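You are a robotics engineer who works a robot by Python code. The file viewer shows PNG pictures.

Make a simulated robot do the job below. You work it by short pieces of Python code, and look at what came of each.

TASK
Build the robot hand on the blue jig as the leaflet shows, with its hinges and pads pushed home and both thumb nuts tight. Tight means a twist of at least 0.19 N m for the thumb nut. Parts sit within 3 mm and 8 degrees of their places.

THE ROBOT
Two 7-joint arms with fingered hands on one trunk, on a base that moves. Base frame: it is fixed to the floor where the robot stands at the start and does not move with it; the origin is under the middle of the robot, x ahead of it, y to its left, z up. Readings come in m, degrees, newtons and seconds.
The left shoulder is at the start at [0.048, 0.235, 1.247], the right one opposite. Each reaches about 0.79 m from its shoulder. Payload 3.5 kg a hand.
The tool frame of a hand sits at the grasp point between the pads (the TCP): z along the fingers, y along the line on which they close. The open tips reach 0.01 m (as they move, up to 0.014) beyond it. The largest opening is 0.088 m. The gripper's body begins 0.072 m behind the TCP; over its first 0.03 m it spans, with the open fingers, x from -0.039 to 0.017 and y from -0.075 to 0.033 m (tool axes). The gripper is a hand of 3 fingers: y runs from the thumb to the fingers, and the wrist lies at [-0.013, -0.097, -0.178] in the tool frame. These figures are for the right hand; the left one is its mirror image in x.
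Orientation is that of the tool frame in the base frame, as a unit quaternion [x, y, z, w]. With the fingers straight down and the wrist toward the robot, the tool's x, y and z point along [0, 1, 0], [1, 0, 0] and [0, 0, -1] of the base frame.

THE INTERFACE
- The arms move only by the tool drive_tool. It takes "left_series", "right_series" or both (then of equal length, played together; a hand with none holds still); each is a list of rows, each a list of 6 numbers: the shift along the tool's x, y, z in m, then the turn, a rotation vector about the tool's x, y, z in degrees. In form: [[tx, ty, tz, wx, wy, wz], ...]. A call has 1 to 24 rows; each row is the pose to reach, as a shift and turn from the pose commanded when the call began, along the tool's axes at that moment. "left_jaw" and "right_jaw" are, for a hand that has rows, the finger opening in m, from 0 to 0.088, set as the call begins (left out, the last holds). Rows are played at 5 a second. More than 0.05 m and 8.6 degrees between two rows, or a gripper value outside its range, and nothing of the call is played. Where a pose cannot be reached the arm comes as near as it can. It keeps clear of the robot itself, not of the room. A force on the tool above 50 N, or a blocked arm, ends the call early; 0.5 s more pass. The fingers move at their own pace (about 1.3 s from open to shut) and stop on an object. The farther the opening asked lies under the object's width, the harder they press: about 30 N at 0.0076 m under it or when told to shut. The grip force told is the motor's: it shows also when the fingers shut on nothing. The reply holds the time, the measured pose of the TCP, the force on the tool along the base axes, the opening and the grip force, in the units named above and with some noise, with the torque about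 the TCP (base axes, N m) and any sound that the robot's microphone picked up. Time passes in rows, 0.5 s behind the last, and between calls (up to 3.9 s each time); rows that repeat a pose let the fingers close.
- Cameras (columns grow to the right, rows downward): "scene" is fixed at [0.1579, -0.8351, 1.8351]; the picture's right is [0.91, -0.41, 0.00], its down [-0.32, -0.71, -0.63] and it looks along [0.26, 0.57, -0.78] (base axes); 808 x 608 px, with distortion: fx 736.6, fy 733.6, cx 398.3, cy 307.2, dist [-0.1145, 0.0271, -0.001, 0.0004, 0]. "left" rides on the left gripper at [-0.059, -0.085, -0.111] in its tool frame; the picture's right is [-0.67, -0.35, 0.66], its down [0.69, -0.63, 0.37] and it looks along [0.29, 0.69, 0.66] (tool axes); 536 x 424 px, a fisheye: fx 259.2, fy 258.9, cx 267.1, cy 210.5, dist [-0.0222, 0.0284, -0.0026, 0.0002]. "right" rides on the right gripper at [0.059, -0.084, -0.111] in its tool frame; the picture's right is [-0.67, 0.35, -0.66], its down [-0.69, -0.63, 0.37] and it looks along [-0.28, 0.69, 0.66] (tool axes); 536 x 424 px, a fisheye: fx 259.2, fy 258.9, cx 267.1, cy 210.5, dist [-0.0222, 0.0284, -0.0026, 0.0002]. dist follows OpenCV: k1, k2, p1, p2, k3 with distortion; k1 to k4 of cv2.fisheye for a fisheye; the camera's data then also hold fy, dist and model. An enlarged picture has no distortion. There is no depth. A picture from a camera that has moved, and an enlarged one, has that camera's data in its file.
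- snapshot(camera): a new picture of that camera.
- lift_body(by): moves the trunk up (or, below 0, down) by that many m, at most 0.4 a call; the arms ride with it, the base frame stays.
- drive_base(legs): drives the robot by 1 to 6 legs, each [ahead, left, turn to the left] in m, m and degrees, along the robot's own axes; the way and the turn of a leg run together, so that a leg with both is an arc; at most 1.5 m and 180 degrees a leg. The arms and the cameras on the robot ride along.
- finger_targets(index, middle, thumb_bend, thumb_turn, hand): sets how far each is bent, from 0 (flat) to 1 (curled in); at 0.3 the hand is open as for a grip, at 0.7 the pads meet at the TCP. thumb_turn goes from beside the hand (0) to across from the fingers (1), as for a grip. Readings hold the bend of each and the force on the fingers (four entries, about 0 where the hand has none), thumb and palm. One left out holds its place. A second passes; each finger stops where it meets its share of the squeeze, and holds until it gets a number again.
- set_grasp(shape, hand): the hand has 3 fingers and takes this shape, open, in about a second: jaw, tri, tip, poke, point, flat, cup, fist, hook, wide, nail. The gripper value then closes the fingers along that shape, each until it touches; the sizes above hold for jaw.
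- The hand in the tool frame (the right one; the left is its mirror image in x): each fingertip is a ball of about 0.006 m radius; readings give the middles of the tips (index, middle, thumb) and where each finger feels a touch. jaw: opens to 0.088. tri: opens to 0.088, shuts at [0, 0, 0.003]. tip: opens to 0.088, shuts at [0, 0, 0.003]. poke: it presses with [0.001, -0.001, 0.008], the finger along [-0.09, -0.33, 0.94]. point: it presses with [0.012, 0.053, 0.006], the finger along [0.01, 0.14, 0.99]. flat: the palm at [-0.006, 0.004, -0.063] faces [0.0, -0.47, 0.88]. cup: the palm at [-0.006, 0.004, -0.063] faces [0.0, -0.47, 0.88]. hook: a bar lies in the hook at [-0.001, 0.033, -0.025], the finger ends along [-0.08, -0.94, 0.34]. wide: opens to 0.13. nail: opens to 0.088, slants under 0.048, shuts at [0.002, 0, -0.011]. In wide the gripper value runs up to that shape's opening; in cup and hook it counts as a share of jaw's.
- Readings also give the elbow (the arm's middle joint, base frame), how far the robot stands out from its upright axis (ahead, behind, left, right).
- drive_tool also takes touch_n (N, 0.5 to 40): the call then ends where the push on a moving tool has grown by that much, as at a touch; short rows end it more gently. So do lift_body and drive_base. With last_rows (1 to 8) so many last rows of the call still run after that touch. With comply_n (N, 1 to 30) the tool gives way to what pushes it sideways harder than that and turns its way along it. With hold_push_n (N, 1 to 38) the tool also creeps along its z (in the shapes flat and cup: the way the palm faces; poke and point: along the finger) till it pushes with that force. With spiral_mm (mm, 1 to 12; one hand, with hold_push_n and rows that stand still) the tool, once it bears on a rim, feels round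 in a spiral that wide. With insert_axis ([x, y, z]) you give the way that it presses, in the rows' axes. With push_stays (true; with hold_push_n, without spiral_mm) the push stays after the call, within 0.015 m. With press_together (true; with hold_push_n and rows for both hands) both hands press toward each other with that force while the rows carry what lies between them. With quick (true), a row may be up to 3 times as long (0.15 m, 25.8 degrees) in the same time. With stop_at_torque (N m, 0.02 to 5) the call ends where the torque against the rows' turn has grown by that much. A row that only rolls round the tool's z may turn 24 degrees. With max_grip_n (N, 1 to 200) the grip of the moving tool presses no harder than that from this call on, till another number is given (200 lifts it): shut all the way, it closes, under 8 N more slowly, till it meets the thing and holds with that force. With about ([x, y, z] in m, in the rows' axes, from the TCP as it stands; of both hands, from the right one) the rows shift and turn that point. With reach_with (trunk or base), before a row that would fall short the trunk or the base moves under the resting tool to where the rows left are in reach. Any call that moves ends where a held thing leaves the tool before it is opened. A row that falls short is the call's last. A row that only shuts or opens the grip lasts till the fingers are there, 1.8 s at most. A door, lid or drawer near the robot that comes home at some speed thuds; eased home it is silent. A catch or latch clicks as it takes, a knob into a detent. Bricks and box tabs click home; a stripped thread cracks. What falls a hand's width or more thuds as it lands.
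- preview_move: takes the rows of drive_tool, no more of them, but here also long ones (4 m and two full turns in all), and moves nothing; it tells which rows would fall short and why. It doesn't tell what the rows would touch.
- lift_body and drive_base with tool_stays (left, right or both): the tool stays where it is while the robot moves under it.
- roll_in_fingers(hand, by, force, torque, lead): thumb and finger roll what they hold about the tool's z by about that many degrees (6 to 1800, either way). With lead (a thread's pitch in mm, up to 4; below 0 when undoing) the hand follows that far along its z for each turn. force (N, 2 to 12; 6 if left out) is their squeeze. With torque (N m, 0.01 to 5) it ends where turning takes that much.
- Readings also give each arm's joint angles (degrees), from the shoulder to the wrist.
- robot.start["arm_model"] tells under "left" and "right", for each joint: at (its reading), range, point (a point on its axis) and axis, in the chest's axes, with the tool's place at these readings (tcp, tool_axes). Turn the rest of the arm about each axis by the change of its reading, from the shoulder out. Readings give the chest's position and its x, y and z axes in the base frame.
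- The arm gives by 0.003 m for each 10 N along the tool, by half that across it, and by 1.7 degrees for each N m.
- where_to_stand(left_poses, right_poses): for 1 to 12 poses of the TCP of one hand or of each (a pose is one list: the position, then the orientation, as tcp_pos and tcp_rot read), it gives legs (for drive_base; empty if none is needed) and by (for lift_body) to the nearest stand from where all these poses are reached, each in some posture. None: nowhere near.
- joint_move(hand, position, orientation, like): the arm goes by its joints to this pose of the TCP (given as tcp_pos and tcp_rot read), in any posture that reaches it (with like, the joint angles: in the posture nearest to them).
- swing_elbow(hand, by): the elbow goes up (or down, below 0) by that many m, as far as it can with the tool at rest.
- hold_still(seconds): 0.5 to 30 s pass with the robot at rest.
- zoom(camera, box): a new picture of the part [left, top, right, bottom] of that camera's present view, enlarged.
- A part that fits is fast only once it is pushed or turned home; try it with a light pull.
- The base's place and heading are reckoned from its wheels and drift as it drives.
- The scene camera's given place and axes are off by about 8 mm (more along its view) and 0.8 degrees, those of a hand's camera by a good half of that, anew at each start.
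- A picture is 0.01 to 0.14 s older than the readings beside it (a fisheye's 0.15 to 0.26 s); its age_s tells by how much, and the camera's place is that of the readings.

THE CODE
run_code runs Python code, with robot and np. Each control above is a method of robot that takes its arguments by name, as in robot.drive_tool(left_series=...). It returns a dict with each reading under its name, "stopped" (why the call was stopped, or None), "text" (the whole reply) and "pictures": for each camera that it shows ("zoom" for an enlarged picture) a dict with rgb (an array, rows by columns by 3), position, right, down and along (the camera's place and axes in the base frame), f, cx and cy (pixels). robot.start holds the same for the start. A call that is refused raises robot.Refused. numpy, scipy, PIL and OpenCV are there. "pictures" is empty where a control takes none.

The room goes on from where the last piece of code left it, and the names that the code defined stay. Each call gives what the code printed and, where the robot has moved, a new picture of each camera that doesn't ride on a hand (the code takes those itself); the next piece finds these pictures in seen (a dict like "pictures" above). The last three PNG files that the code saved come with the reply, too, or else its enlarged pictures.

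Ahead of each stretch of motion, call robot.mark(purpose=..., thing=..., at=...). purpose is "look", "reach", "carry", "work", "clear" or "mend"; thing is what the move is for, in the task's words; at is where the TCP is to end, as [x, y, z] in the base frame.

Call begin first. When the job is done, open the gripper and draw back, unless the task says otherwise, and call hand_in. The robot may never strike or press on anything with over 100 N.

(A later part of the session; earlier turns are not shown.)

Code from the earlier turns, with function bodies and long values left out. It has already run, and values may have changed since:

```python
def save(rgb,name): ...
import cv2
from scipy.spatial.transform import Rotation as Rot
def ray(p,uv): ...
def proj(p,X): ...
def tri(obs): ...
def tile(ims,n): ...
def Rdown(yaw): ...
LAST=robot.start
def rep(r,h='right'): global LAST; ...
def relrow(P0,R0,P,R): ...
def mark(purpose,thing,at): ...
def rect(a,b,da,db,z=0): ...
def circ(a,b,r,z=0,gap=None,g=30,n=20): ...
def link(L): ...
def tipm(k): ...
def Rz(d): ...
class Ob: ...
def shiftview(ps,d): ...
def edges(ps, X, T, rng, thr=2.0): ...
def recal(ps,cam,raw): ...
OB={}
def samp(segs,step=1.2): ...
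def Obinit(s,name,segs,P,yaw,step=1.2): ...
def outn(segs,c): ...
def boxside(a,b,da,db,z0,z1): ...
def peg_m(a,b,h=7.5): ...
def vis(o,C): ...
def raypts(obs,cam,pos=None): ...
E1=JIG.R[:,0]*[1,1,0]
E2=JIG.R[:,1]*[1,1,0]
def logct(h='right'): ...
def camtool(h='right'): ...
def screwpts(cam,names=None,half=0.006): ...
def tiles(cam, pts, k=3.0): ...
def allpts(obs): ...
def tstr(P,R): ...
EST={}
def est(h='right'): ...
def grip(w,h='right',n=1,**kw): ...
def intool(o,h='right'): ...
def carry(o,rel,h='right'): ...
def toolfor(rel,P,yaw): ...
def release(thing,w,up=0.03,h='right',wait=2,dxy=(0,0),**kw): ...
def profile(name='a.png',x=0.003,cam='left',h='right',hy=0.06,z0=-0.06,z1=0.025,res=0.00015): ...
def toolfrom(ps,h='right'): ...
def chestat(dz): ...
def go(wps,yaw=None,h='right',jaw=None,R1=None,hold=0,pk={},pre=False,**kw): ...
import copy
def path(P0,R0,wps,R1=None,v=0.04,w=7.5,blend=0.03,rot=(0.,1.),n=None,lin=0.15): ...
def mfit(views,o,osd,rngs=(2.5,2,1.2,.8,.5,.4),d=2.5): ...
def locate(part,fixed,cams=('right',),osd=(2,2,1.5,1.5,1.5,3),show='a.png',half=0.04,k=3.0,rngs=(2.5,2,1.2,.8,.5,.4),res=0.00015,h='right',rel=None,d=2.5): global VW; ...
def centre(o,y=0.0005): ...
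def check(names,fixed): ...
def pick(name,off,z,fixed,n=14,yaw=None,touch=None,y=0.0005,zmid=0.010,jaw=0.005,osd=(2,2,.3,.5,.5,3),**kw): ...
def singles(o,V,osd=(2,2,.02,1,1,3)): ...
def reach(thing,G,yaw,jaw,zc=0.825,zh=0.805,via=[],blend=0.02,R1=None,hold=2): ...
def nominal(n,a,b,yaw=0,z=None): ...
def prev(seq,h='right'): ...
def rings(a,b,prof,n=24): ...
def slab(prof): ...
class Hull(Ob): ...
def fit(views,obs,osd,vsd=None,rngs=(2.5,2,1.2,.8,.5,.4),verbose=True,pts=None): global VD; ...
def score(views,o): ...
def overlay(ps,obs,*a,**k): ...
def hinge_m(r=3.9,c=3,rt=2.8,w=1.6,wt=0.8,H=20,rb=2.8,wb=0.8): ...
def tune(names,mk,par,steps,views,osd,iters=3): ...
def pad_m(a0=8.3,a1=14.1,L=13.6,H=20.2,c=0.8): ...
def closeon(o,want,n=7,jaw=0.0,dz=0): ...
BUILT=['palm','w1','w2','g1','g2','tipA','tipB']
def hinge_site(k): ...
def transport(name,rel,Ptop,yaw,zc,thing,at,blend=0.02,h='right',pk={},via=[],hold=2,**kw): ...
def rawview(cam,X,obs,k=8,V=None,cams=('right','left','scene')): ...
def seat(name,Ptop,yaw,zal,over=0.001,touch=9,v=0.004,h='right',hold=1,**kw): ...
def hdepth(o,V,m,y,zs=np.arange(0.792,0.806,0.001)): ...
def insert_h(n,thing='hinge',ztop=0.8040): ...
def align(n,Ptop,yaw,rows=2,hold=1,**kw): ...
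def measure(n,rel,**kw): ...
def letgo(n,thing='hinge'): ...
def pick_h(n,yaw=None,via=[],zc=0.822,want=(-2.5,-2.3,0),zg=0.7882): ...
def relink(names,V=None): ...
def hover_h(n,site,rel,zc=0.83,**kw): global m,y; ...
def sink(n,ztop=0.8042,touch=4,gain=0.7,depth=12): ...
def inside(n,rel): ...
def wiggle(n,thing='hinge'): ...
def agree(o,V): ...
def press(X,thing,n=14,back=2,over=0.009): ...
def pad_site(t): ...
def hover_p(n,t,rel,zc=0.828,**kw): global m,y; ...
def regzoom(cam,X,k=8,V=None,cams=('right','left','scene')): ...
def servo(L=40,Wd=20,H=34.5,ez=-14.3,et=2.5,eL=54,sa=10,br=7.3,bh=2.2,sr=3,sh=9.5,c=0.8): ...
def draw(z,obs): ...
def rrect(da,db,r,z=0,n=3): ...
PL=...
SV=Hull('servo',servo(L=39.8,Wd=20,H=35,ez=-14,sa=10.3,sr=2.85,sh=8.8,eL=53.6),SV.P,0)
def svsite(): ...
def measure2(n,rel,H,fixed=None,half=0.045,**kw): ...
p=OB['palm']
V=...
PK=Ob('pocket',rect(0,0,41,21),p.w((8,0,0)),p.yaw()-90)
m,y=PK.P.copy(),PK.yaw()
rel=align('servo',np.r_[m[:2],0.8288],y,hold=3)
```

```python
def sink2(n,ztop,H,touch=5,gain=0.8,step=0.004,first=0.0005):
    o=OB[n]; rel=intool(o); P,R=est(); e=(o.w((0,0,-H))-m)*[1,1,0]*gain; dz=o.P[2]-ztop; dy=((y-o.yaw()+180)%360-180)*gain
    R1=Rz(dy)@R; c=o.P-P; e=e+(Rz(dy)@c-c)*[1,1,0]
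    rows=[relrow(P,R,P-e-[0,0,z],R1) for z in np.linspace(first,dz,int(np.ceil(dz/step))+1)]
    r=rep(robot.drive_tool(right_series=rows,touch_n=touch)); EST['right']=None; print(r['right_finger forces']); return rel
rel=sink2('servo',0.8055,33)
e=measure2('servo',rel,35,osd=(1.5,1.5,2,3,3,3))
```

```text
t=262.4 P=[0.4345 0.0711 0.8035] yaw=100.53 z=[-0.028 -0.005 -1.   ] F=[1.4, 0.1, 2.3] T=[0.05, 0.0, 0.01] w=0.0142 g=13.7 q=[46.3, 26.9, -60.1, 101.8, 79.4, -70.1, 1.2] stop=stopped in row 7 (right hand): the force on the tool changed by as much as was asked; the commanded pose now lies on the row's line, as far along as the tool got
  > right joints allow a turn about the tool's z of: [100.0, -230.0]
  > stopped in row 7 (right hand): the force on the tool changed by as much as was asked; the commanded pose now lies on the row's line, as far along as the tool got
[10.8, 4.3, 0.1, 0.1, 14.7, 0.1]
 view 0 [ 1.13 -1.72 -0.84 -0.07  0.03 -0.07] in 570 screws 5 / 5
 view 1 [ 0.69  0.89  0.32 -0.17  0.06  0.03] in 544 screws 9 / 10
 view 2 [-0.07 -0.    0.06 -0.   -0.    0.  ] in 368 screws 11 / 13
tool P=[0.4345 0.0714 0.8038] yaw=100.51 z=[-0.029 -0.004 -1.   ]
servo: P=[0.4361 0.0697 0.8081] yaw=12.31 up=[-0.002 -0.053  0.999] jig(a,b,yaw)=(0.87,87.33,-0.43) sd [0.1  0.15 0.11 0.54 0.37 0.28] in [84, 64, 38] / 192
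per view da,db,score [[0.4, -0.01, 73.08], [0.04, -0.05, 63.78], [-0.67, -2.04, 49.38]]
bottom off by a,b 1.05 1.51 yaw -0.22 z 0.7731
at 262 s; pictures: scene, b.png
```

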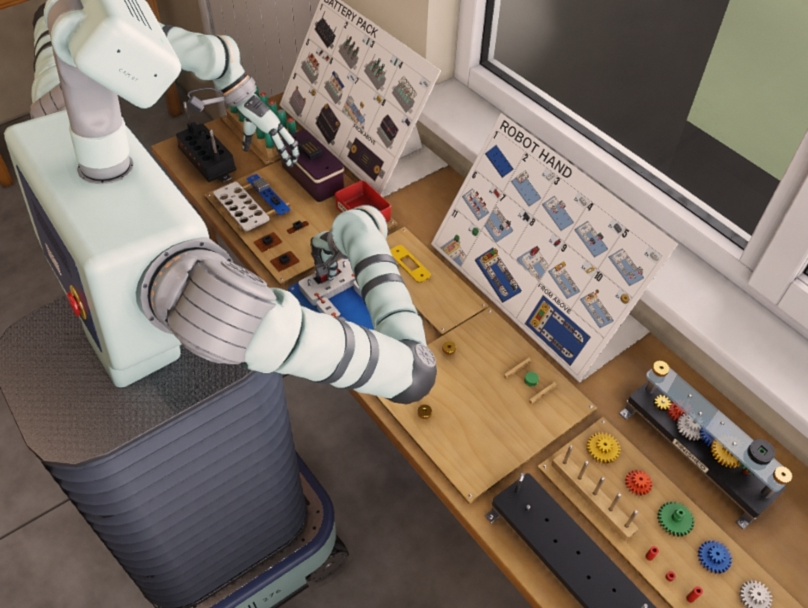

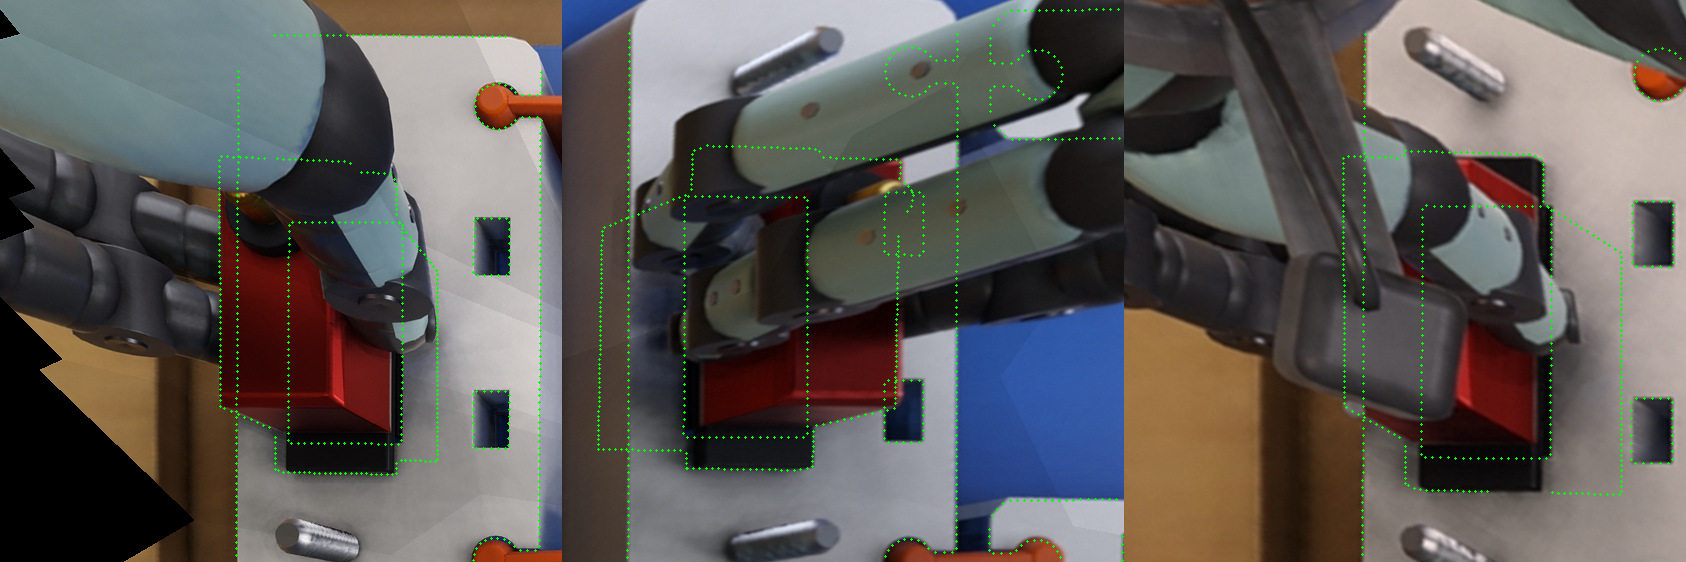

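```python
yw=PL.yaw(); print(PL)
prev([(est()[0]+[0,0,0.03],100.5),(np.r_[PL.P[:2],0.83],yw),(np.r_[PL.P[:2],0.775],yw),(np.r_[PL.P[:2],0.83],yw),(np.r_[m[:2],0.84],yw+90),(np.r_[m[:2],0.798],yw+90)])
r=release('servo',0.040,0.028)
G=np.r_[PL.P[:2],0.778]; mark('reach','clamp plate',G); P0,_=est()
r=go([P0+[0.02,-0.002,0.008],np.r_[G[:2],0.825]-0.02*E1,np.r_[G[:2],0.802]],yw,pk=dict(blend=0.02,rot=(0.0,0.9)))
r=rep(robot.set_grasp(shape='nail',hand='right')); print(r['right_fingertips'],r['right_bend'])
```

```text
plate: P=[0.6011 0.0512 0.7745] yaw=11.79 up=[0.002 0.    1.   ] jig(a,b,yaw)=(157.79,32.97,-0.94)
10 every row is in reach
right fingertips at the last pose, as now bent (base frame): [[0.43, 0.079, 0.794], [0.444, 0.083, 0.794], [0.441, 0.054, 0.794]]
t=264.6 P=[0.4333 0.0705 0.8298] yaw=100.53 z=[-0.028 -0.005 -1.   ] F=[1.2, 0.3, 0.7] T=[-0.01, 0.02, -0.01] w=0.039 g=0.1 q=[48.9, 28.2, -59.5, 105.5, 81.7, -72.8, 5.8] stop=None
  > right joints allow a turn about the tool's z of: [100.0, -240.0]
t=267.7 P=[0.6033 0.0534 0.8021] yaw=11.95 z=[-0.008 -0.001 -1.   ] F=[-0.5, -0.1, -0.3] T=[-0.01, -0.01, -0.01] w=0.039 g=0.0 q=[43.7, 12.6, -45.8, 86.3, 34.6, -96.7, 87.0] stop=None
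  > right joints allow a turn about the tool's z of: [50.0, -130.0]
t=268.6 P=[0.603  0.0535 0.8023] yaw=12.02 z=[-0.008 -0.001 -1.   ] F=[0.2, 0.1, 0.3] T=[0.0, 0.02, 0.05] w=0.0775 g=0.0 q=[43.7, 12.6, -45.8, 86.4, 34.6, -96.7, 86.9] stop=None
[[0.0009, 0.0494, 0.0018], [-0.008, -0.0019, -0.0358], [0.0, -0.0486, 0.0018]] [0.31, 0.9, 0.34, 0.98]
at 269 s; pictures: scene
```

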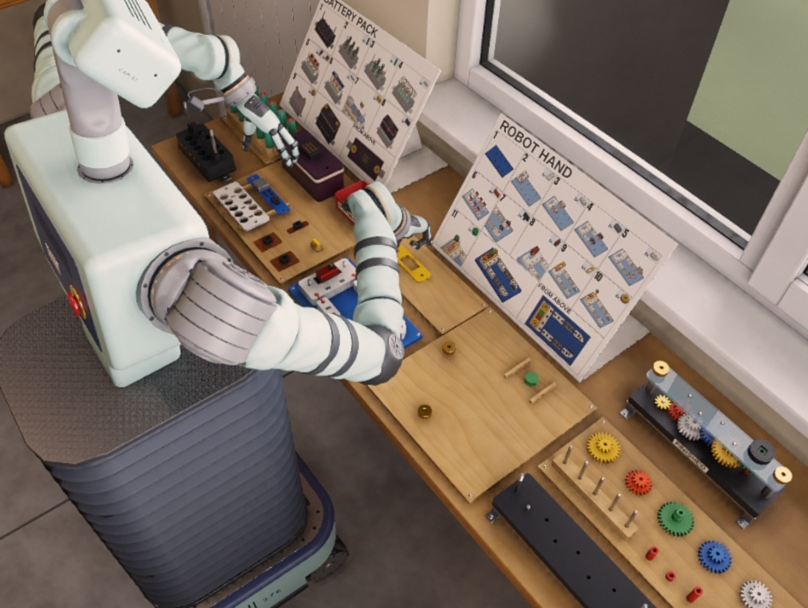

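```python
def servo_top(L=39.8,Wd=20,ez=-14,et=2.8,eL=53.6,eW=19,sa=10.3,sr=2.85,sh=8.8,br=7.3,bh=2.2,c=0.8):
    body=slab([(0,-L/2+c,L/2-c,-Wd/2+c,Wd/2-c),(-c,-L/2,L/2,-Wd/2,Wd/2),(ez-et,-L/2,L/2,-Wd/2,Wd/2)])
    ear=slab([(ez,-eL/2,eL/2,-eW/2,eW/2),(ez-et,-eL/2,eL/2,-eW/2,eW/2)])
    return [body,ear,rings(sa,0,[(0,sr),(sh-1,sr),(sh,sr-1)]),rings(sa,0,[(0,br),(bh,br)])]
SV=Hull('servo',servo_top(),np.r_[m[:2],0.808],y); OB['servo']=SV
V=locate([PL],[OB[k] for k in BUILT],cams=('right','left','scene'),osd=(1,1,.3,.2,.2,1),half=0.06,k=3,d=1,res=0.0002)
mfit(V[1:],SV,(1,1,1,1,1,1),(1.2,.8,.5,.4),1)
save(tile([overlay(v,[SV,OB['palm']],SV.P,0.045,0.8,res=0.00015) for v in V[1:]],2),'b.png'); print(intool(PL)[0]*1000)
```

```text
view 0 [-0.42 -0.33  0.13  0.13  0.11  0.06] in 209 screws 6 / 6
 view 1 [ 0.29  0.75  0.16 -0.19  0.01  0.04] in 994 screws 9 / 11
 view 2 [-0.04 -0.07  0.13 -0.   -0.    0.01] in 430 screws 10 / 12
tool P=[0.6033 0.0521 0.8034] yaw=12.07 z=[-0.009  0.001 -1.   ]
plate: P=[0.6014 0.0509 0.7743] yaw=11.51 up=[0.002 0.002 1.   ] jig(a,b,yaw)=(157.96,32.56,-1.22) sd [0.06 0.05 0.07 0.09 0.12 0.08] in [295, 275, 151] / 578
servo: P=[0.4364 0.0699 0.8074] yaw=11.80 up=[ 0.015 -0.003  1.   ] jig(a,b,yaw)=(1.26,87.47,-0.93) sd [0.09 0.11 0.07 0.61 0.28 0.25] in [111, 95] / 178
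[-0.8563 -1.8121 29.1333]
at 269 s; pictures: a.png, b.png
```

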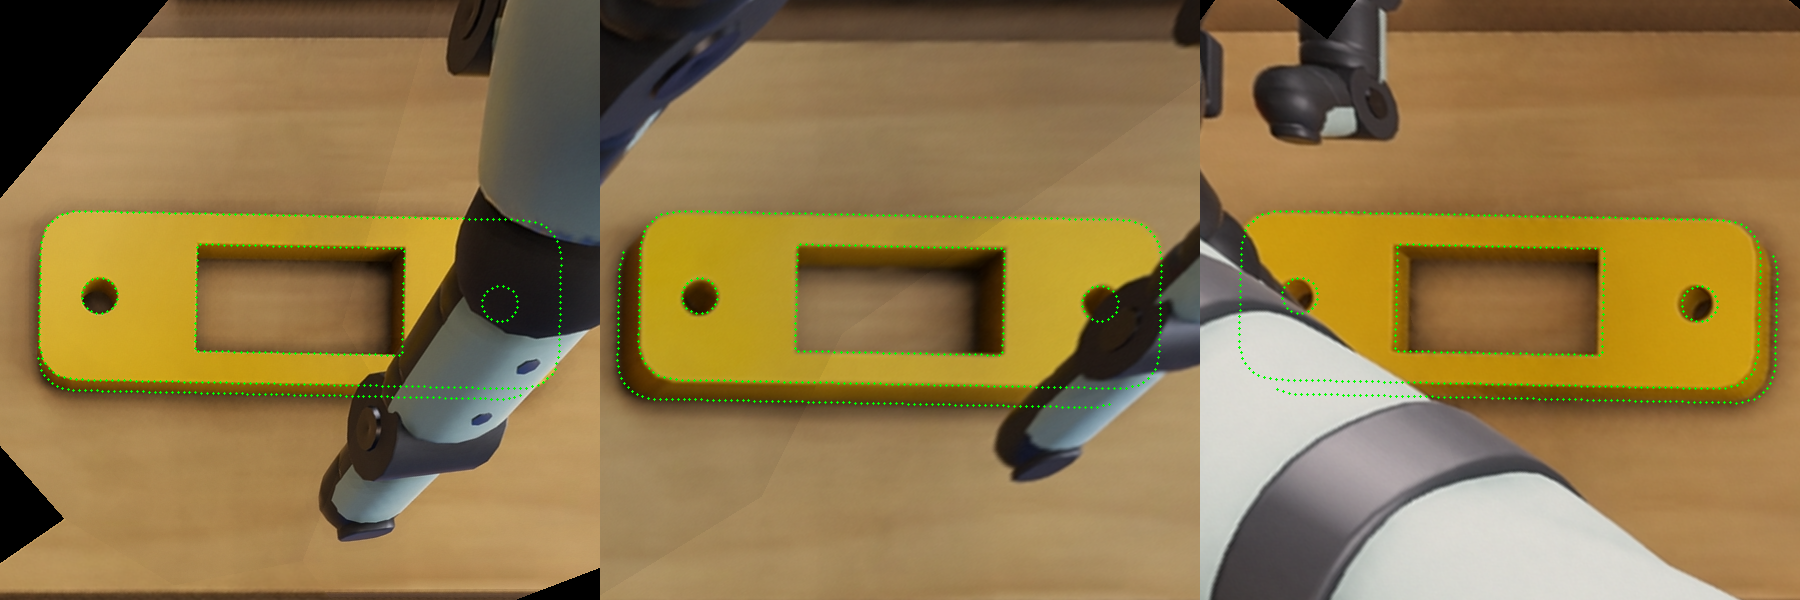

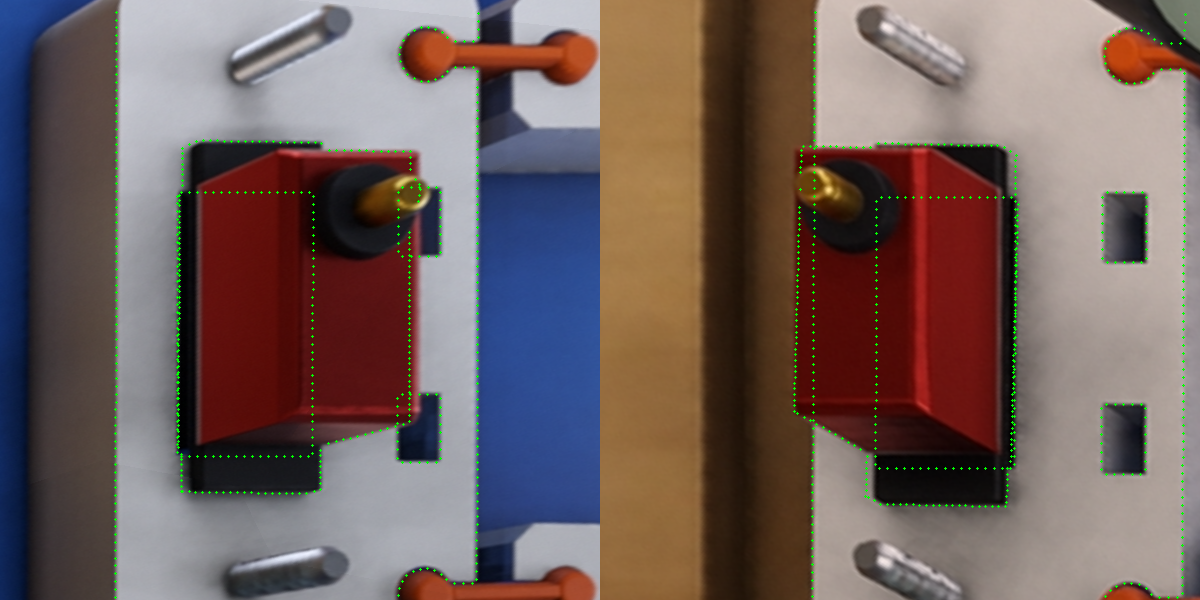

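```python
yw=PL.yaw(); R=Rdown(yw); G=PL.P-R@np.array([0.0007,0.0,0]); G[2]=0.784
r=go([G],yw,jaw=0.044,pk=dict(v=0.006),hold=2); print(r['right_fingertips'],r['right_bend'])
V=locate(None,[OB[k] for k in BUILT]+[PL],cams=('right','left','scene'),k=3); print(intool(PL)[0]*1000)
X=np.array([est()[0]+[0,0,0.012]])
save(np.hstack([draw(regzoom('right',X,2.2),[PL]),draw(regzoom('left',X,4.5),[PL])]),'a.png')
```

```text
t=270.4 P=[0.6009 0.0509 0.7822] yaw=11.12 z=[ 0.005 -0.004 -1.   ] F=[0.5, 0.2, -0.5] T=[0.01, -0.01, 0.0] w=0.0436 g=0.0 q=[42.4, 12.3, -47.6, 84.4, 30.9, -93.5, 87.8] stop=None
  > right joints allow a turn about the tool's z of: [50.0, -130.0]
[[-0.0005, 0.0285, -0.0104], [-0.0074, -0.0033, -0.0401], [-0.0004, -0.0278, -0.0113]] [0.57, 0.93, 0.38, 1.0]
 view 0 [ 0.26  0.09  1.42  0.1  -0.09 -0.07] in 452 screws 5 / 5
 view 1 [ 0.23  0.57  0.52 -0.16  0.01  0.04] in 1287 screws 7 / 11
 view 2 [-0.06 -0.04  0.08  0.   -0.   -0.  ] in 556 screws 10 / 13
tool P=[0.6014 0.0501 0.783 ] yaw=11.10 z=[ 0.007 -0.003 -1.   ]
[0.8336 0.1203 8.7202]
at 270 s; pictures: scene, a.png
```

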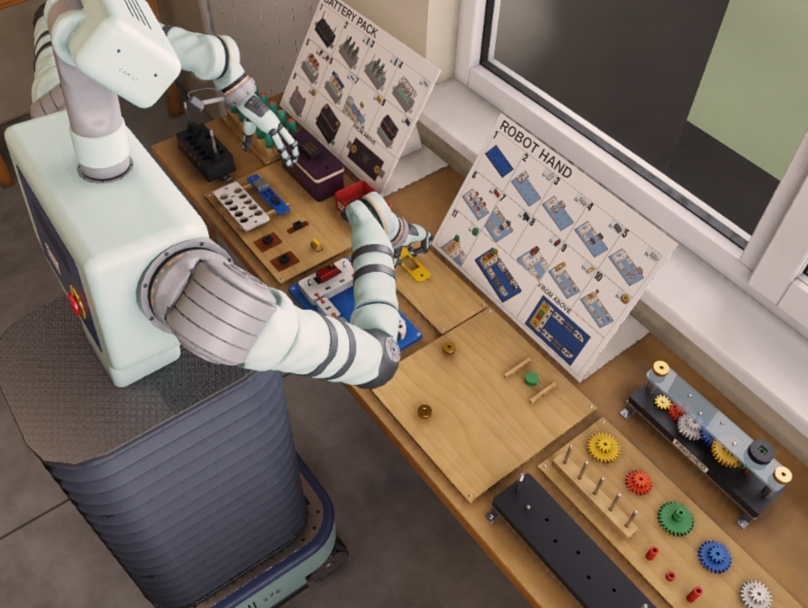

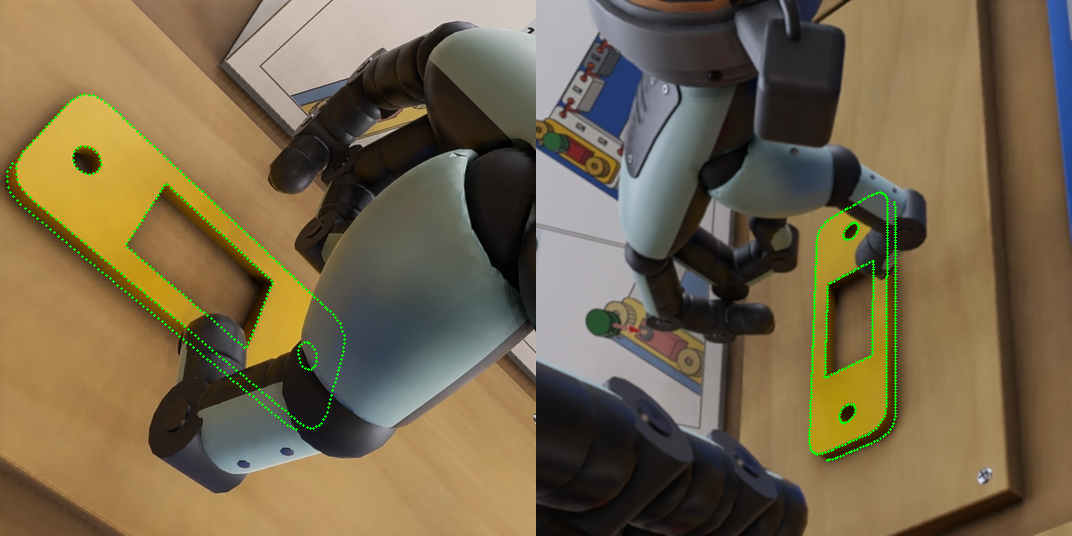

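```python
P,R=est(); X=np.array([P+[0,0,0.018]])
za=regzoom('right',X,3); zb=regzoom('left',X,7); zc_=regzoom('scene',X,12)
def marks(z):
    im=z['rgb'].copy()
    for t in LAST['right_fingertips']:
        u,v=proj(z,(P+R@np.array(t))[None])[0]; cv2.circle(im,(int(u),int(v)),3,(255,0,0),-1)
    return im
save(np.hstack([marks(za),marks(zb)]),'a.png'); save(marks(zc_),'b.png')
```

```text
at 270 s; pictures: a.png, b.png
```

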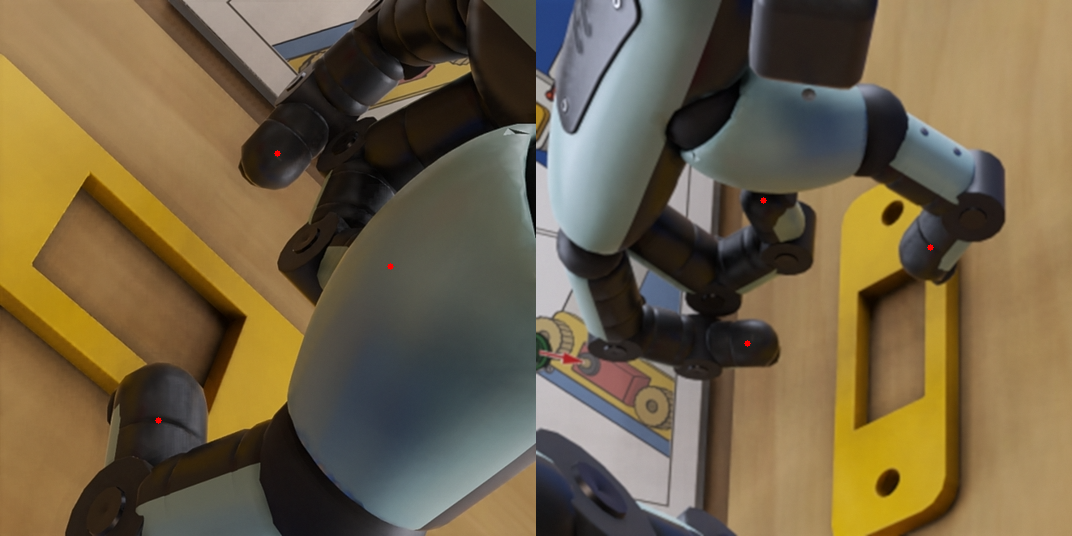

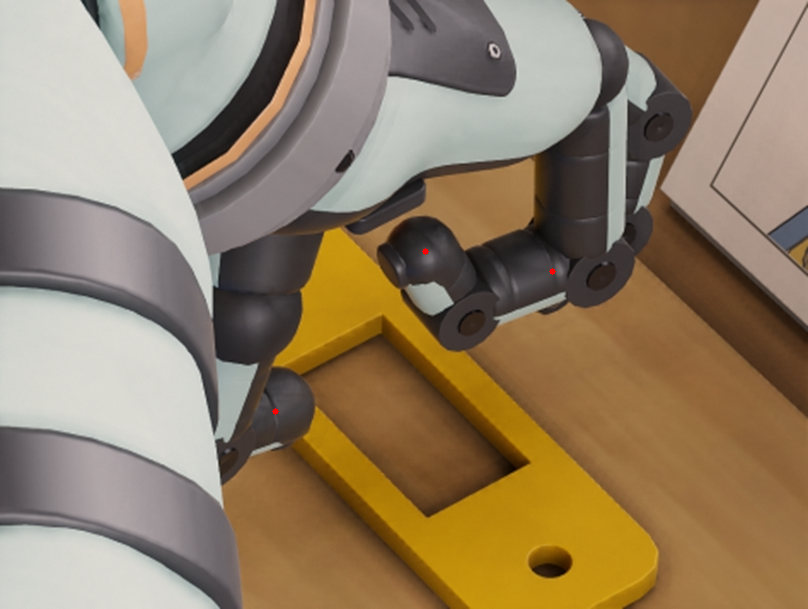

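```python
for nm,obs in [('mid DIP +x side',[(za,(309,242)),(zb,(788-536,264))]),('mid PIP +x side',[(za,(347,147)),(zb,(711-536,304))]),('index nail',[(za,(242,172)),(zb,(779-536,355))]),('thumb DIP',[(za,(105,513)),(zb,(982-536,220))])]:
    X,e=tri(obs); print(nm,(R.T@(X-P)*1000).round(1),e)
# -x side caps from scene: intersect with plane x=-16
for nm,uv in [('mid DIP',(470,322)),('mid PIP',(601,275))]:
    o_,d_=ray(zc_,uv); ot=R.T@(o_-P); dt=R.T@d_
    for x in (-0.014,-0.017): print(nm,((ot+dt*(x-ot[0])/dt[0])*1000).round(1))
```

```text
mid DIP +x side [ -5.2   5.4 -22.6] [np.float64(0.4), np.float64(0.4)]
mid PIP +x side [ -6.6  30.6 -21.5] [np.float64(0.0), np.float64(0.0)]
index nail [ 1.6 23.7 -4.8] [np.float64(0.3), np.float64(0.3)]
thumb DIP [  2.  -43.4 -13.4] [np.float64(0.5), np.float64(0.5)]
mid DIP [-14.    1.1 -26.7]
mid DIP [-17.   -1.2 -30.7]
mid PIP [-14.   27.9 -21.6]
mid PIP [-17.   25.4 -25.7]
at 270 s; pictures: none, as the robot has not moved
```

```python
for yy in (-90,90):
    prev([(np.r_[PL.P[:2],0.766],yw),(np.r_[PL.P[:2],0.825],yw),(np.r_[(PL.P[:2]+m[:2])/2,0.825],yw+yy/2),(np.r_[m[:2],0.825],yw+yy),(np.r_[m[:2],0.79],yw+yy)])
print(robot.start['arm_model']['right'])
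```

```text
7 right hand would fall short: row 5, 6, 7 (row 5: the arm would meet the robot's body; short by 0.035 m and 19.0 degrees; another posture of the arm reaches the last pose; with reach_with the robot looks for a place from which the rows are in reach)
right fingertips at the last pose, as now bent (base frame): [[0.443, 0.041, 0.8], [0.429, 0.07, 0.83], [0.431, 0.096, 0.802]]
7 every row is in reach
right fingertips at the last pose, as now bent (base frame): [[0.431, 0.096, 0.8], [0.444, 0.066, 0.83], [0.443, 0.041, 0.802]]
{'at': [4.03, 34.47, 4.02, 143.47, 74.83, -127.14, 71.36], 'range': [[-66.0, 170.0], [-23.0, 147.0], [-147.0, 147.0], [2.0, 144.0], [-164.0, 164.0], [-164.0, 164.0], [-172.0, 172.0]], 'point': [[0.0373, -0.1721, 0.0012], [0.0387, -0.2395, 0.0013], [0.0449, -0.2906, -0.0729], [0.0881, -0.4109, -0.243], [0.1614, -0.382, -0.1883], [0.2656, -0.2979, -0.0473], [0.3013, -0.2979, -0.0891]], 'axis': [[-0.0007, -0.9551, 0.2962], [-0.9974, -0.0208, -0.0692], [0.0688, -0.5658, -0.8217], [-0.092, -0.8237, 0.5595], [0.536, 0.4326, 0.725], [0.9486, -0.2766, 0.1537], [0.6502, -0.0005, -0.7598]], 'slides': [False, False, False, False, False, False, False], 'tcp': [0.3733, -0.2853, -0.2188], 'tool_axes': [[0.0, 1.0, -0.0007], [0.9981, 0.0001, 0.062], [0.062, -0.0007, -0.9981]]}
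at 270 s; pictures: scene
```

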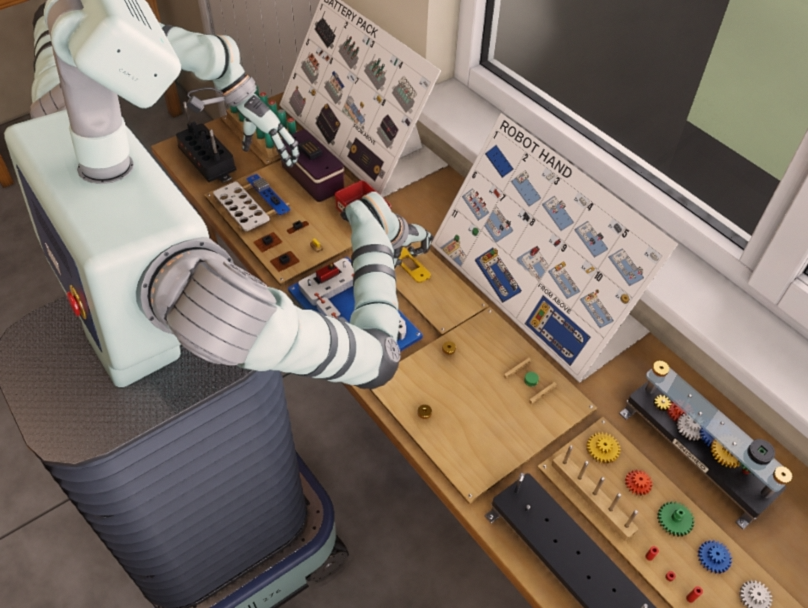

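```python
for nm,obs in [('DIP',[(za,(309,242),1),(zb,(788-536,264),1),(zc_,(470,322),-1)]),('PIP',[(za,(347,147),1),(zb,(711-536,304),1),(zc_,(601,275),-1)])]:
  for hw in (5,6,7):
    A=np.zeros((3,3)); b=np.zeros(3); L=[]
    for z,uv,s in obs:
        o_,d_=ray(z,uv); o_=R.T@(o_-P)*1000-[s*hw,0,0]; d_=R.T@d_; M=np.eye(3)-np.outer(d_,d_); A+=M; b+=M@o_; L.append((o_,M))
    X=np.linalg.solve(A,b); print(nm,hw,X.round(1),[round(float(np.linalg.norm(M@(X-o_))),1) for o_,M in L])
```

```text
DIP 5 [ -7.7   2.6 -25.2] [0.8, 0.6, 0.5]
DIP 6 [ -7.8   1.7 -26.3] [0.9, 0.8, 0.3]
DIP 7 [ -7.8   0.7 -27.5] [1.0, 0.9, 0.2]
PIP 5 [ -9.8  27.9 -23.3] [0.5, 0.8, 0.9]
PIP 6 [ -9.8  26.9 -24.4] [0.6, 0.9, 0.6]
PIP 7 [ -9.9  25.9 -25.4] [0.9, 0.9, 0.3]
at 270 s; pictures: none, as the robot has not moved
```

```python
yw=PL.yaw(); R=Rdown(yw); G=PL.P-R@np.array([-0.0095,0.0003,0]); G[2]=0.7625; mark('reach','clamp plate',np.r_[G[:2],0.765])
P0,R0=est()
rows=path(P0,R0,[np.r_[G[:2],0.777],np.r_[G[:2],0.769]],R,v=0.008,blend=0.004)+[relrow(P0,R0,np.r_[G[:2],z],R) for z in (0.767,0.765,0.7635,0.762)]
r=rep(robot.drive_tool(right_series=rows,touch_n=3)); EST['right']=None; print(r['right_fingertips'],r['right_finger forces'],r.get('right_touch'))
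V=locate(None,[OB[k] for k in BUILT]+[PL],cams=('right','left','scene'),k=3); print(intool(PL)[0]*1000)
X=np.array([est()[0]+[0,0,0.012]])
save(np.hstack([draw(regzoom('right',X,2.6),[PL]),draw(regzoom('left',X,6),[PL])]),'a.png')
```

```text
t=272.6 P=[0.5984 0.0599 0.7658] yaw=11.70 z=[-0.003 -0.003 -1.   ] F=[0.5, 0.5, 0.5] T=[0.02, -0.04, 0.02] w=0.0439 g=0.1 q=[43.0, 10.8, -49.0, 80.0, 29.1, -89.4, 87.1] stop=stopped in row 8 (right hand): the force on the tool changed by as much as was asked; the commanded pose now lies on the row's line, as far along as the tool got
  > right joints allow a turn about the tool's z of: [50.0, -120.0]
  > stopped in row 8 (right hand): the force on the tool changed by as much as was asked; the commanded pose now lies on the row's line, as far along as the tool got
[[-0.0005, 0.0285, -0.0104], [-0.0073, -0.0037, -0.039], [-0.0004, -0.0278, -0.0113]] [0.7, 0.1, 0.0, 0.1, 0.0, 0.0] [[0.0034, 0.0254, -0.0036], None, None]
 view 0 [-0.96 -1.34  1.86  0.14 -0.   -0.09] in 368 screws 4 / 4
 view 1 [-0.11  0.81  0.16 -0.18 -0.01  0.08] in 1262 screws 6 / 11
 view 2 [-0.06 -0.06  0.03  0.    0.   -0.01] in 564 screws 10 / 12
tool P=[0.5996 0.0603 0.7663] yaw=11.65 z=[-0.002  0.    -1.   ]
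[-9.5736 -0.1647 -7.9692]
at 273 s; pictures: scene, a.png
```

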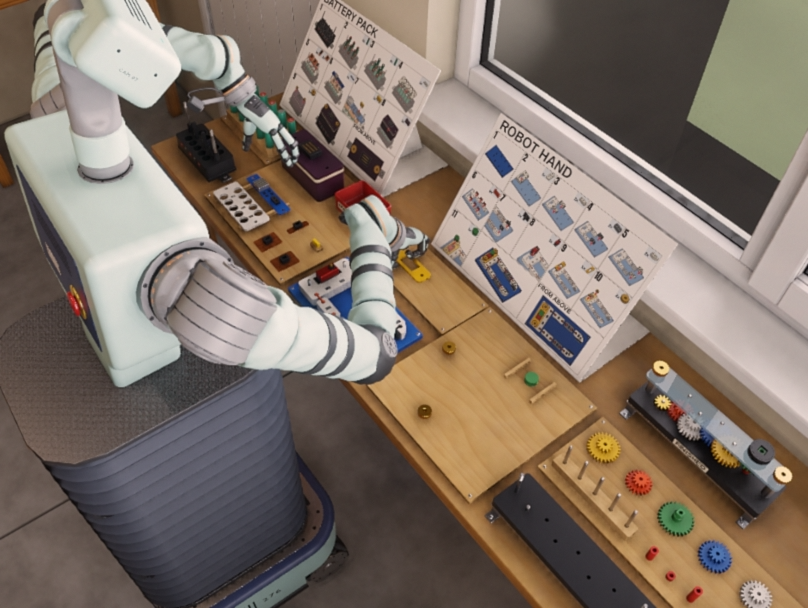

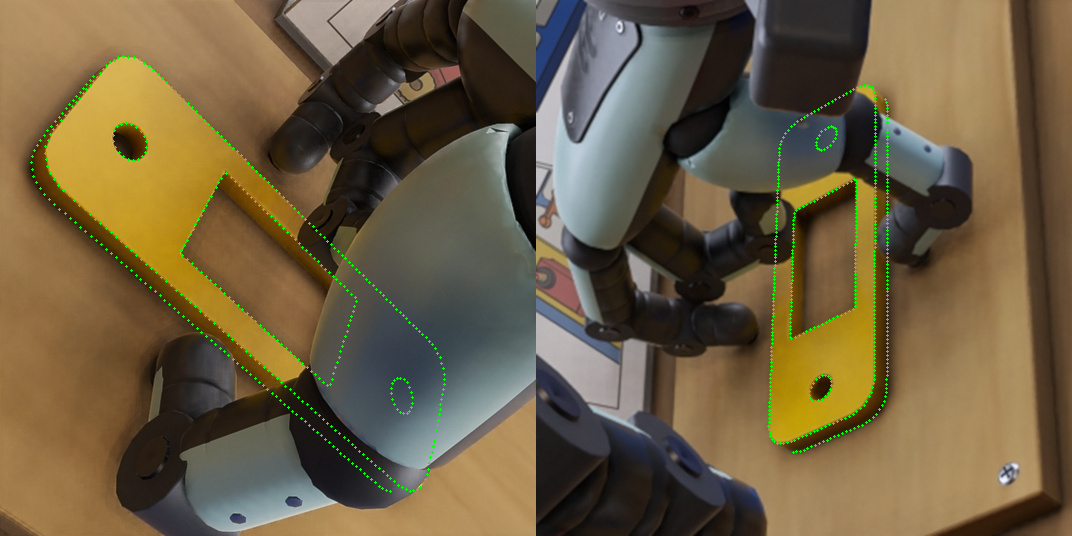

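```python
r=rep(robot.drive_tool(right_series=[[0.]*6]*3,right_jaw=0.0,max_grip_n=6,hold_push_n=3)); EST['right']=None
print(r['right_fingertips'],r['right_finger forces'],r.get('right_touch'))
PL=Ob('plate',rrect(33.8,104,7)+rect(0,0,21.4,41.4)+circ(0,40,3.6)+circ(0,-40,3.6)+outn(rrect(33.8,104,7,-4.3),(0,0)),PL.P,PL.yaw()); OB['plate']=PL
V=locate([PL],[OB[k] for k in BUILT],cams=('right','left','scene'),osd=(1.5,1.5,1,2,2,2),half=0.06,k=3,d=1,res=0.0002); rel=intool(PL); print(rel[0]*1000)
```

```text
t=274.7 P=[0.5983 0.0599 0.7658] yaw=11.70 z=[-0.006 -0.001 -1.   ] F=[0.5, 0.7, 4.0] T=[-0.03, 0.01, 0.0] w=0.0284 g=6.6 q=[43.0, 10.7, -48.9, 79.9, 29.1, -89.3, 87.0] stop=None
  > right joints allow a turn about the tool's z of: [50.0, -120.0]
[[0.0021, 0.0198, -0.0094], [-0.0077, -0.0029, -0.0487], [0.0011, -0.0222, -0.011]] [5.7, 0.1, 0.1, 0.0, 6.9, 0.0] [[-0.0002, 0.0162, -0.0067], None, [0.0003, -0.0178, -0.0084]]
 view 0 [-1.38 -1.42  2.03  0.01 -0.   -0.09] in 90 screws 4 / 4
 view 1 [-0.29  0.55  0.02 -0.19 -0.04  0.06] in 1019 screws 6 / 11
 view 2 [-0.07 -0.05  0.09  0.    0.    0.  ] in 409 screws 10 / 15
tool P=[0.5991 0.0599 0.7666] yaw=11.65 z=[-0.003 -0.001 -1.   ]
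plate: P=[0.5994 0.0508 0.7753] yaw=13.68 up=[0.007 0.005 1.   ] jig(a,b,yaw)=(155.99,32.92,0.94) sd [0.06 0.06 0.07 0.13 0.15 0.1 ] in [228, 231, 299] / 578
[-9.0046 -1.5798 -8.7126]
at 275 s; pictures: scene, a.png
```

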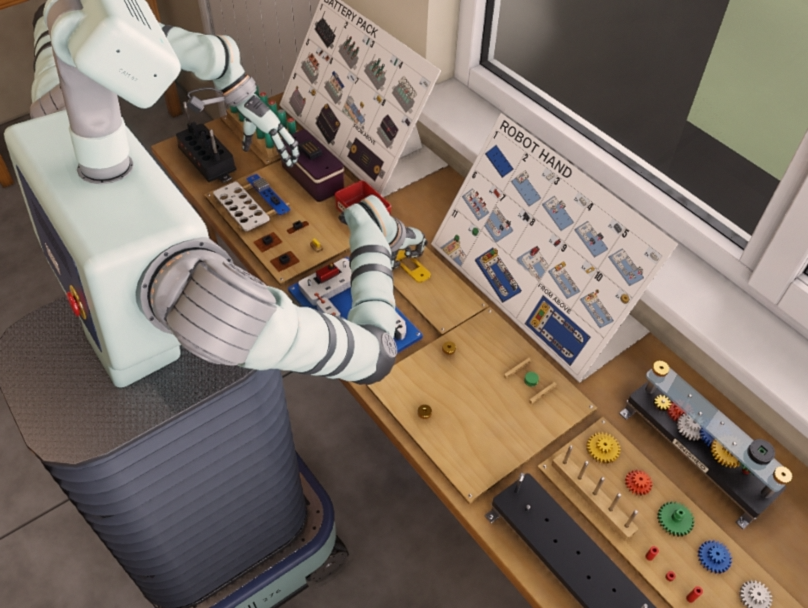

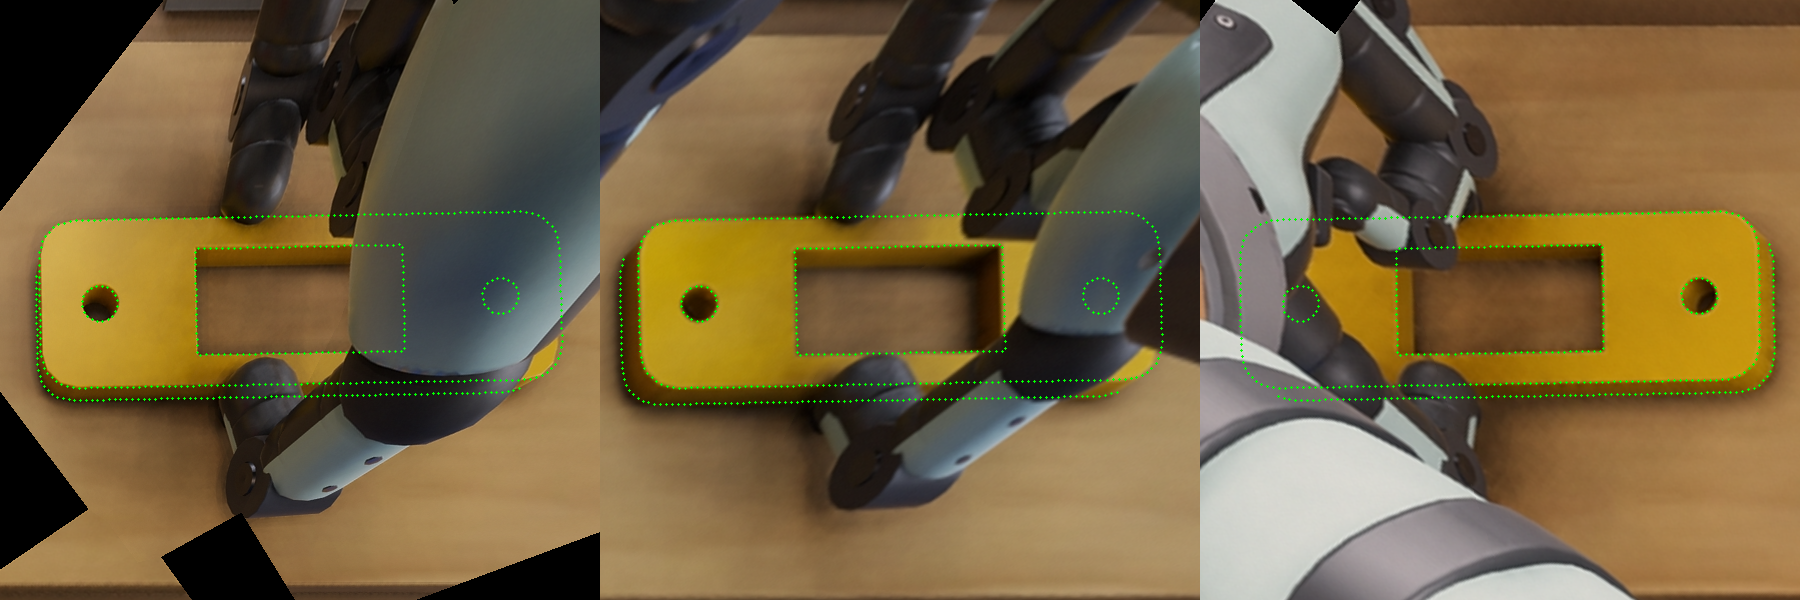

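```python
mark('carry','clamp plate',np.r_[m[:2],0.79]); P,R=est()
r=go([P+[0,0,0.022]],pk=dict(n=3,lin=1)); print(r['right_fingertips'],r['right_finger forces'],r.get('right_touch'))
V=locate([PL],[OB[k] for k in BUILT],cams=('right','left','scene'),rel=rel,osd=(1.5,1.5,2,5,5,2),half=0.06,k=3,d=1,res=0.0002); rel=intool(PL); print(rel[0]*1000)
```

```text
t=275.6 P=[0.5995 0.0584 0.7857] yaw=11.70 z=[-0.004 -0.002 -1.   ] F=[-0.2, -0.2, -0.6] T=[0.01, -0.03, -0.04] w=0.0275 g=5.7 q=[43.0, 10.8, -46.8, 83.3, 31.1, -93.8, 86.8] stop=None
  > right joints allow a turn about the tool's z of: [50.0, -120.0]
[[0.0021, 0.019, -0.0097], [-0.0077, -0.0018, -0.0486], [0.0011, -0.0222, -0.011]] [4.9, 0.0, 0.1, 0.1, 4.8, 0.0] [[-0.0006, 0.0159, -0.0045], None, [-0.0025, -0.0178, -0.0053]]
 view 0 [-0.01 -0.45 -3.01 -0.01  0.04 -0.12] in 162 screws 4 / 4
 view 1 [ 0.56  0.53  0.33 -0.19  0.02  0.03] in 983 screws 6 / 10
 view 2 [-0.06  0.    0.04 -0.   -0.    0.  ] in 412 screws 10 / 12
tool P=[0.5997 0.0591 0.782 ] yaw=11.63 z=[-0.002 -0.002 -1.   ]
plate: P=[0.6011 0.0513 0.7904] yaw=15.65 up=[-0.007  0.07   0.998] jig(a,b,yaw)=(157.74,33.07,2.92) sd [0.08 0.09 0.11 0.16 0.24 0.14] in [49, 85, 215] / 578
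[-7.8768 -0.2809 -8.3825]
at 276 s; pictures: scene, a.png
```

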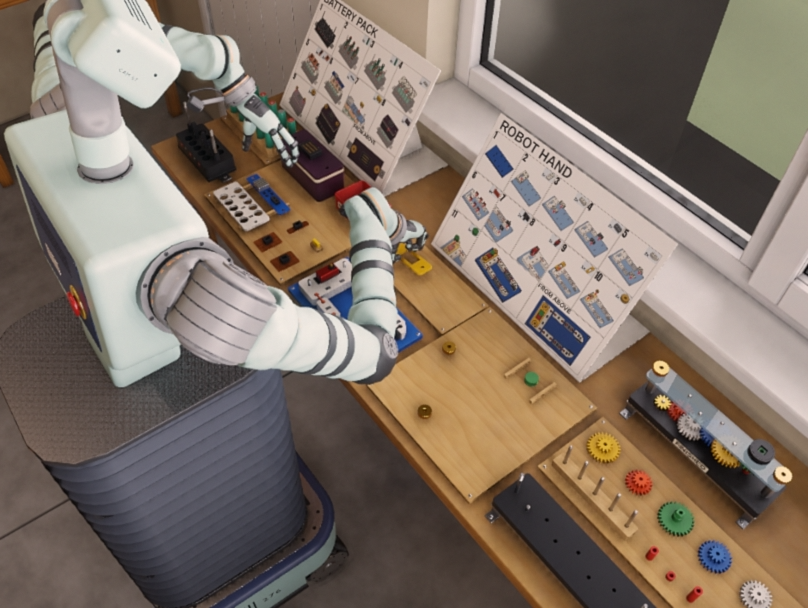

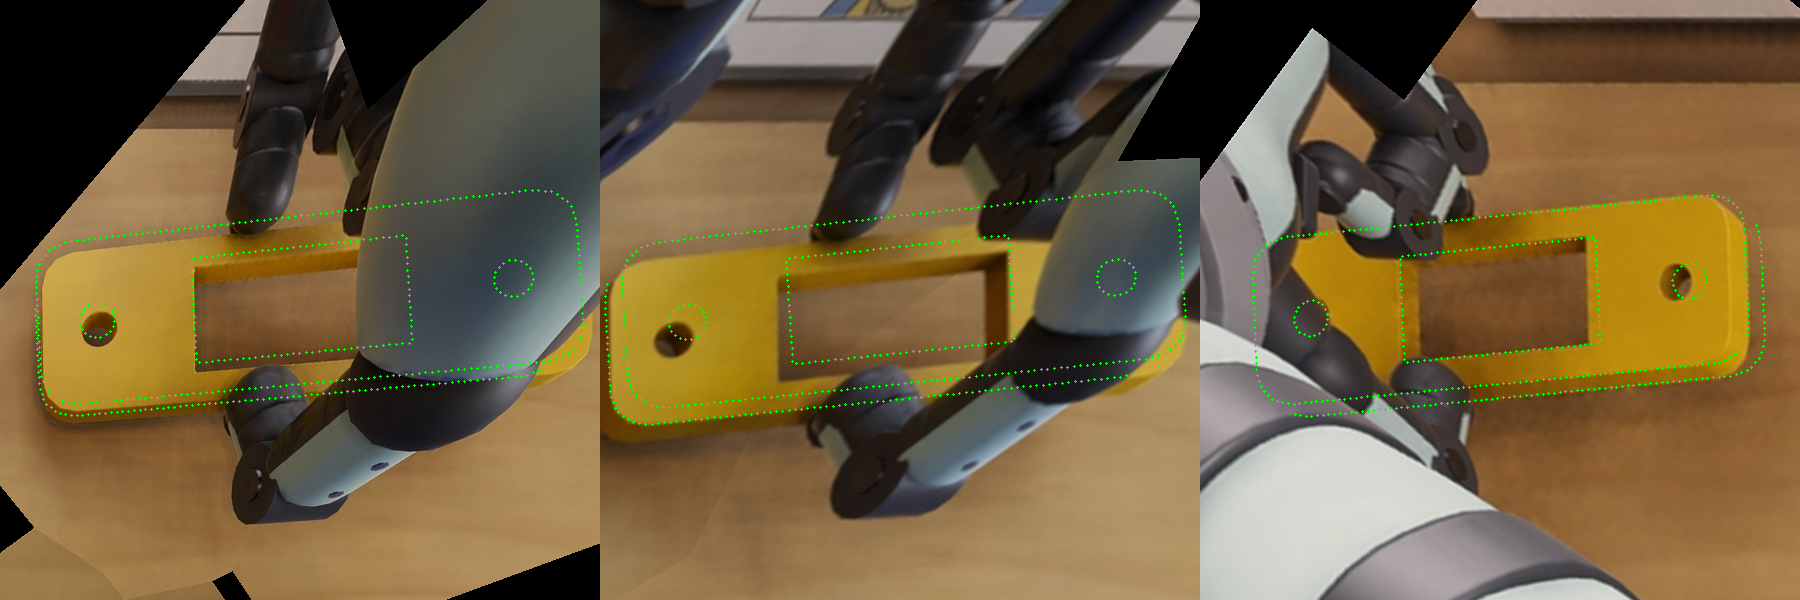

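```python
r=rep(robot.hold_still(seconds=0.5)); EST['right']=None; print(r['right_fingertips'],r['right_finger forces'],r.get('right_touch'))
V=locate(None,[OB[k] for k in BUILT],cams=('right','left','scene'),k=3)
V2=[regtiles for regtiles in V]
def regtiles(cam,pts,k,V,cams=('right','left','scene')):
    T=tiles(cam,pts,k); v=V[cams.index(cam)][0]
    for z in T: z.update({q:v[q] for q in ['position','right','down','along']})
    return T
carry(PL,rel); V=[regtiles(c,allpts([PL]),3 if c=='right' else 6,V) for c in ('right','left','scene')]
best=None
for dz in (-0.004,-0.002,0,0.002):
  for tl in (-8,-4,0,4):
    c=copy.copy(PL); c.P=PL.P+[0,0,dz]; c.R=PL.R@Rot.from_rotvec([np.radians(tl),0,0]).as_matrix(); fit(V,[c],[(2,2,2,5,5,3)],verbose=False,rngs=(2.5,1.5,.8,.5)); s=score(V,c)
    if best is None or s>best[0]: best=(s,c)
PL.P,PL.R=best[1].P,best[1].R; fit(V,[PL],[(1,1,1,2,2,2)],rngs=(.8,.5,.4)); rel=intool(PL); print(rel[0]*1000,rel[1].round(3))
save(tile([overlay(v,[PL],PL.P,0.06,PL.P[2],res=0.0002) for v in V],3),'a.png')
```

```text
t=276.1 P=[0.5996 0.0585 0.7856] yaw=11.70 z=[-0.004 -0.002 -1.   ] F=[1.2, -0.9, -0.8] T=[0.0, 0.0, 0.0] w=0.0275 g=5.8 q=[43.0, 10.8, -46.8, 83.3, 31.1, -93.8, 86.9] stop=None
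[[0.0021, 0.019, -0.0097], [-0.0077, -0.0018, -0.0486], [0.0011, -0.0222, -0.011]] [4.7, 0.0, 0.0, 0.0, 4.8, 0.1] [[-0.0008, 0.0161, -0.004], None, [-0.0021, -0.0184, -0.0058]]
 view 0 [ 0.31 -0.55  1.83  0.08  0.13 -0.07] in 157 screws 6 / 6
 view 1 [ 0.67  0.68  0.28 -0.19  0.05  0.03] in 967 screws 6 / 10
 view 2 [-0.07 -0.12  0.1   0.   -0.    0.01] in 422 screws 10 / 13
tool P=[0.5999 0.0593 0.7865] yaw=11.69 z=[-0.004 -0.001 -1.   ]
plate: P=[0.6008 0.0499 0.7929] yaw=13.71 up=[-0.026  0.119  0.993] jig(a,b,yaw)=(157.18,31.75,0.98) sd [0.09 0.07 0.1  0.11 0.18 0.1 ] in [140, 281, 190] / 578
[-9.3852 -1.0757 -6.3747] [[ 0.035  0.992  0.122]
 [ 0.999 -0.035 -0.005]
 [-0.     0.122 -0.993]]
at 276 s; pictures: scene, a.png
```

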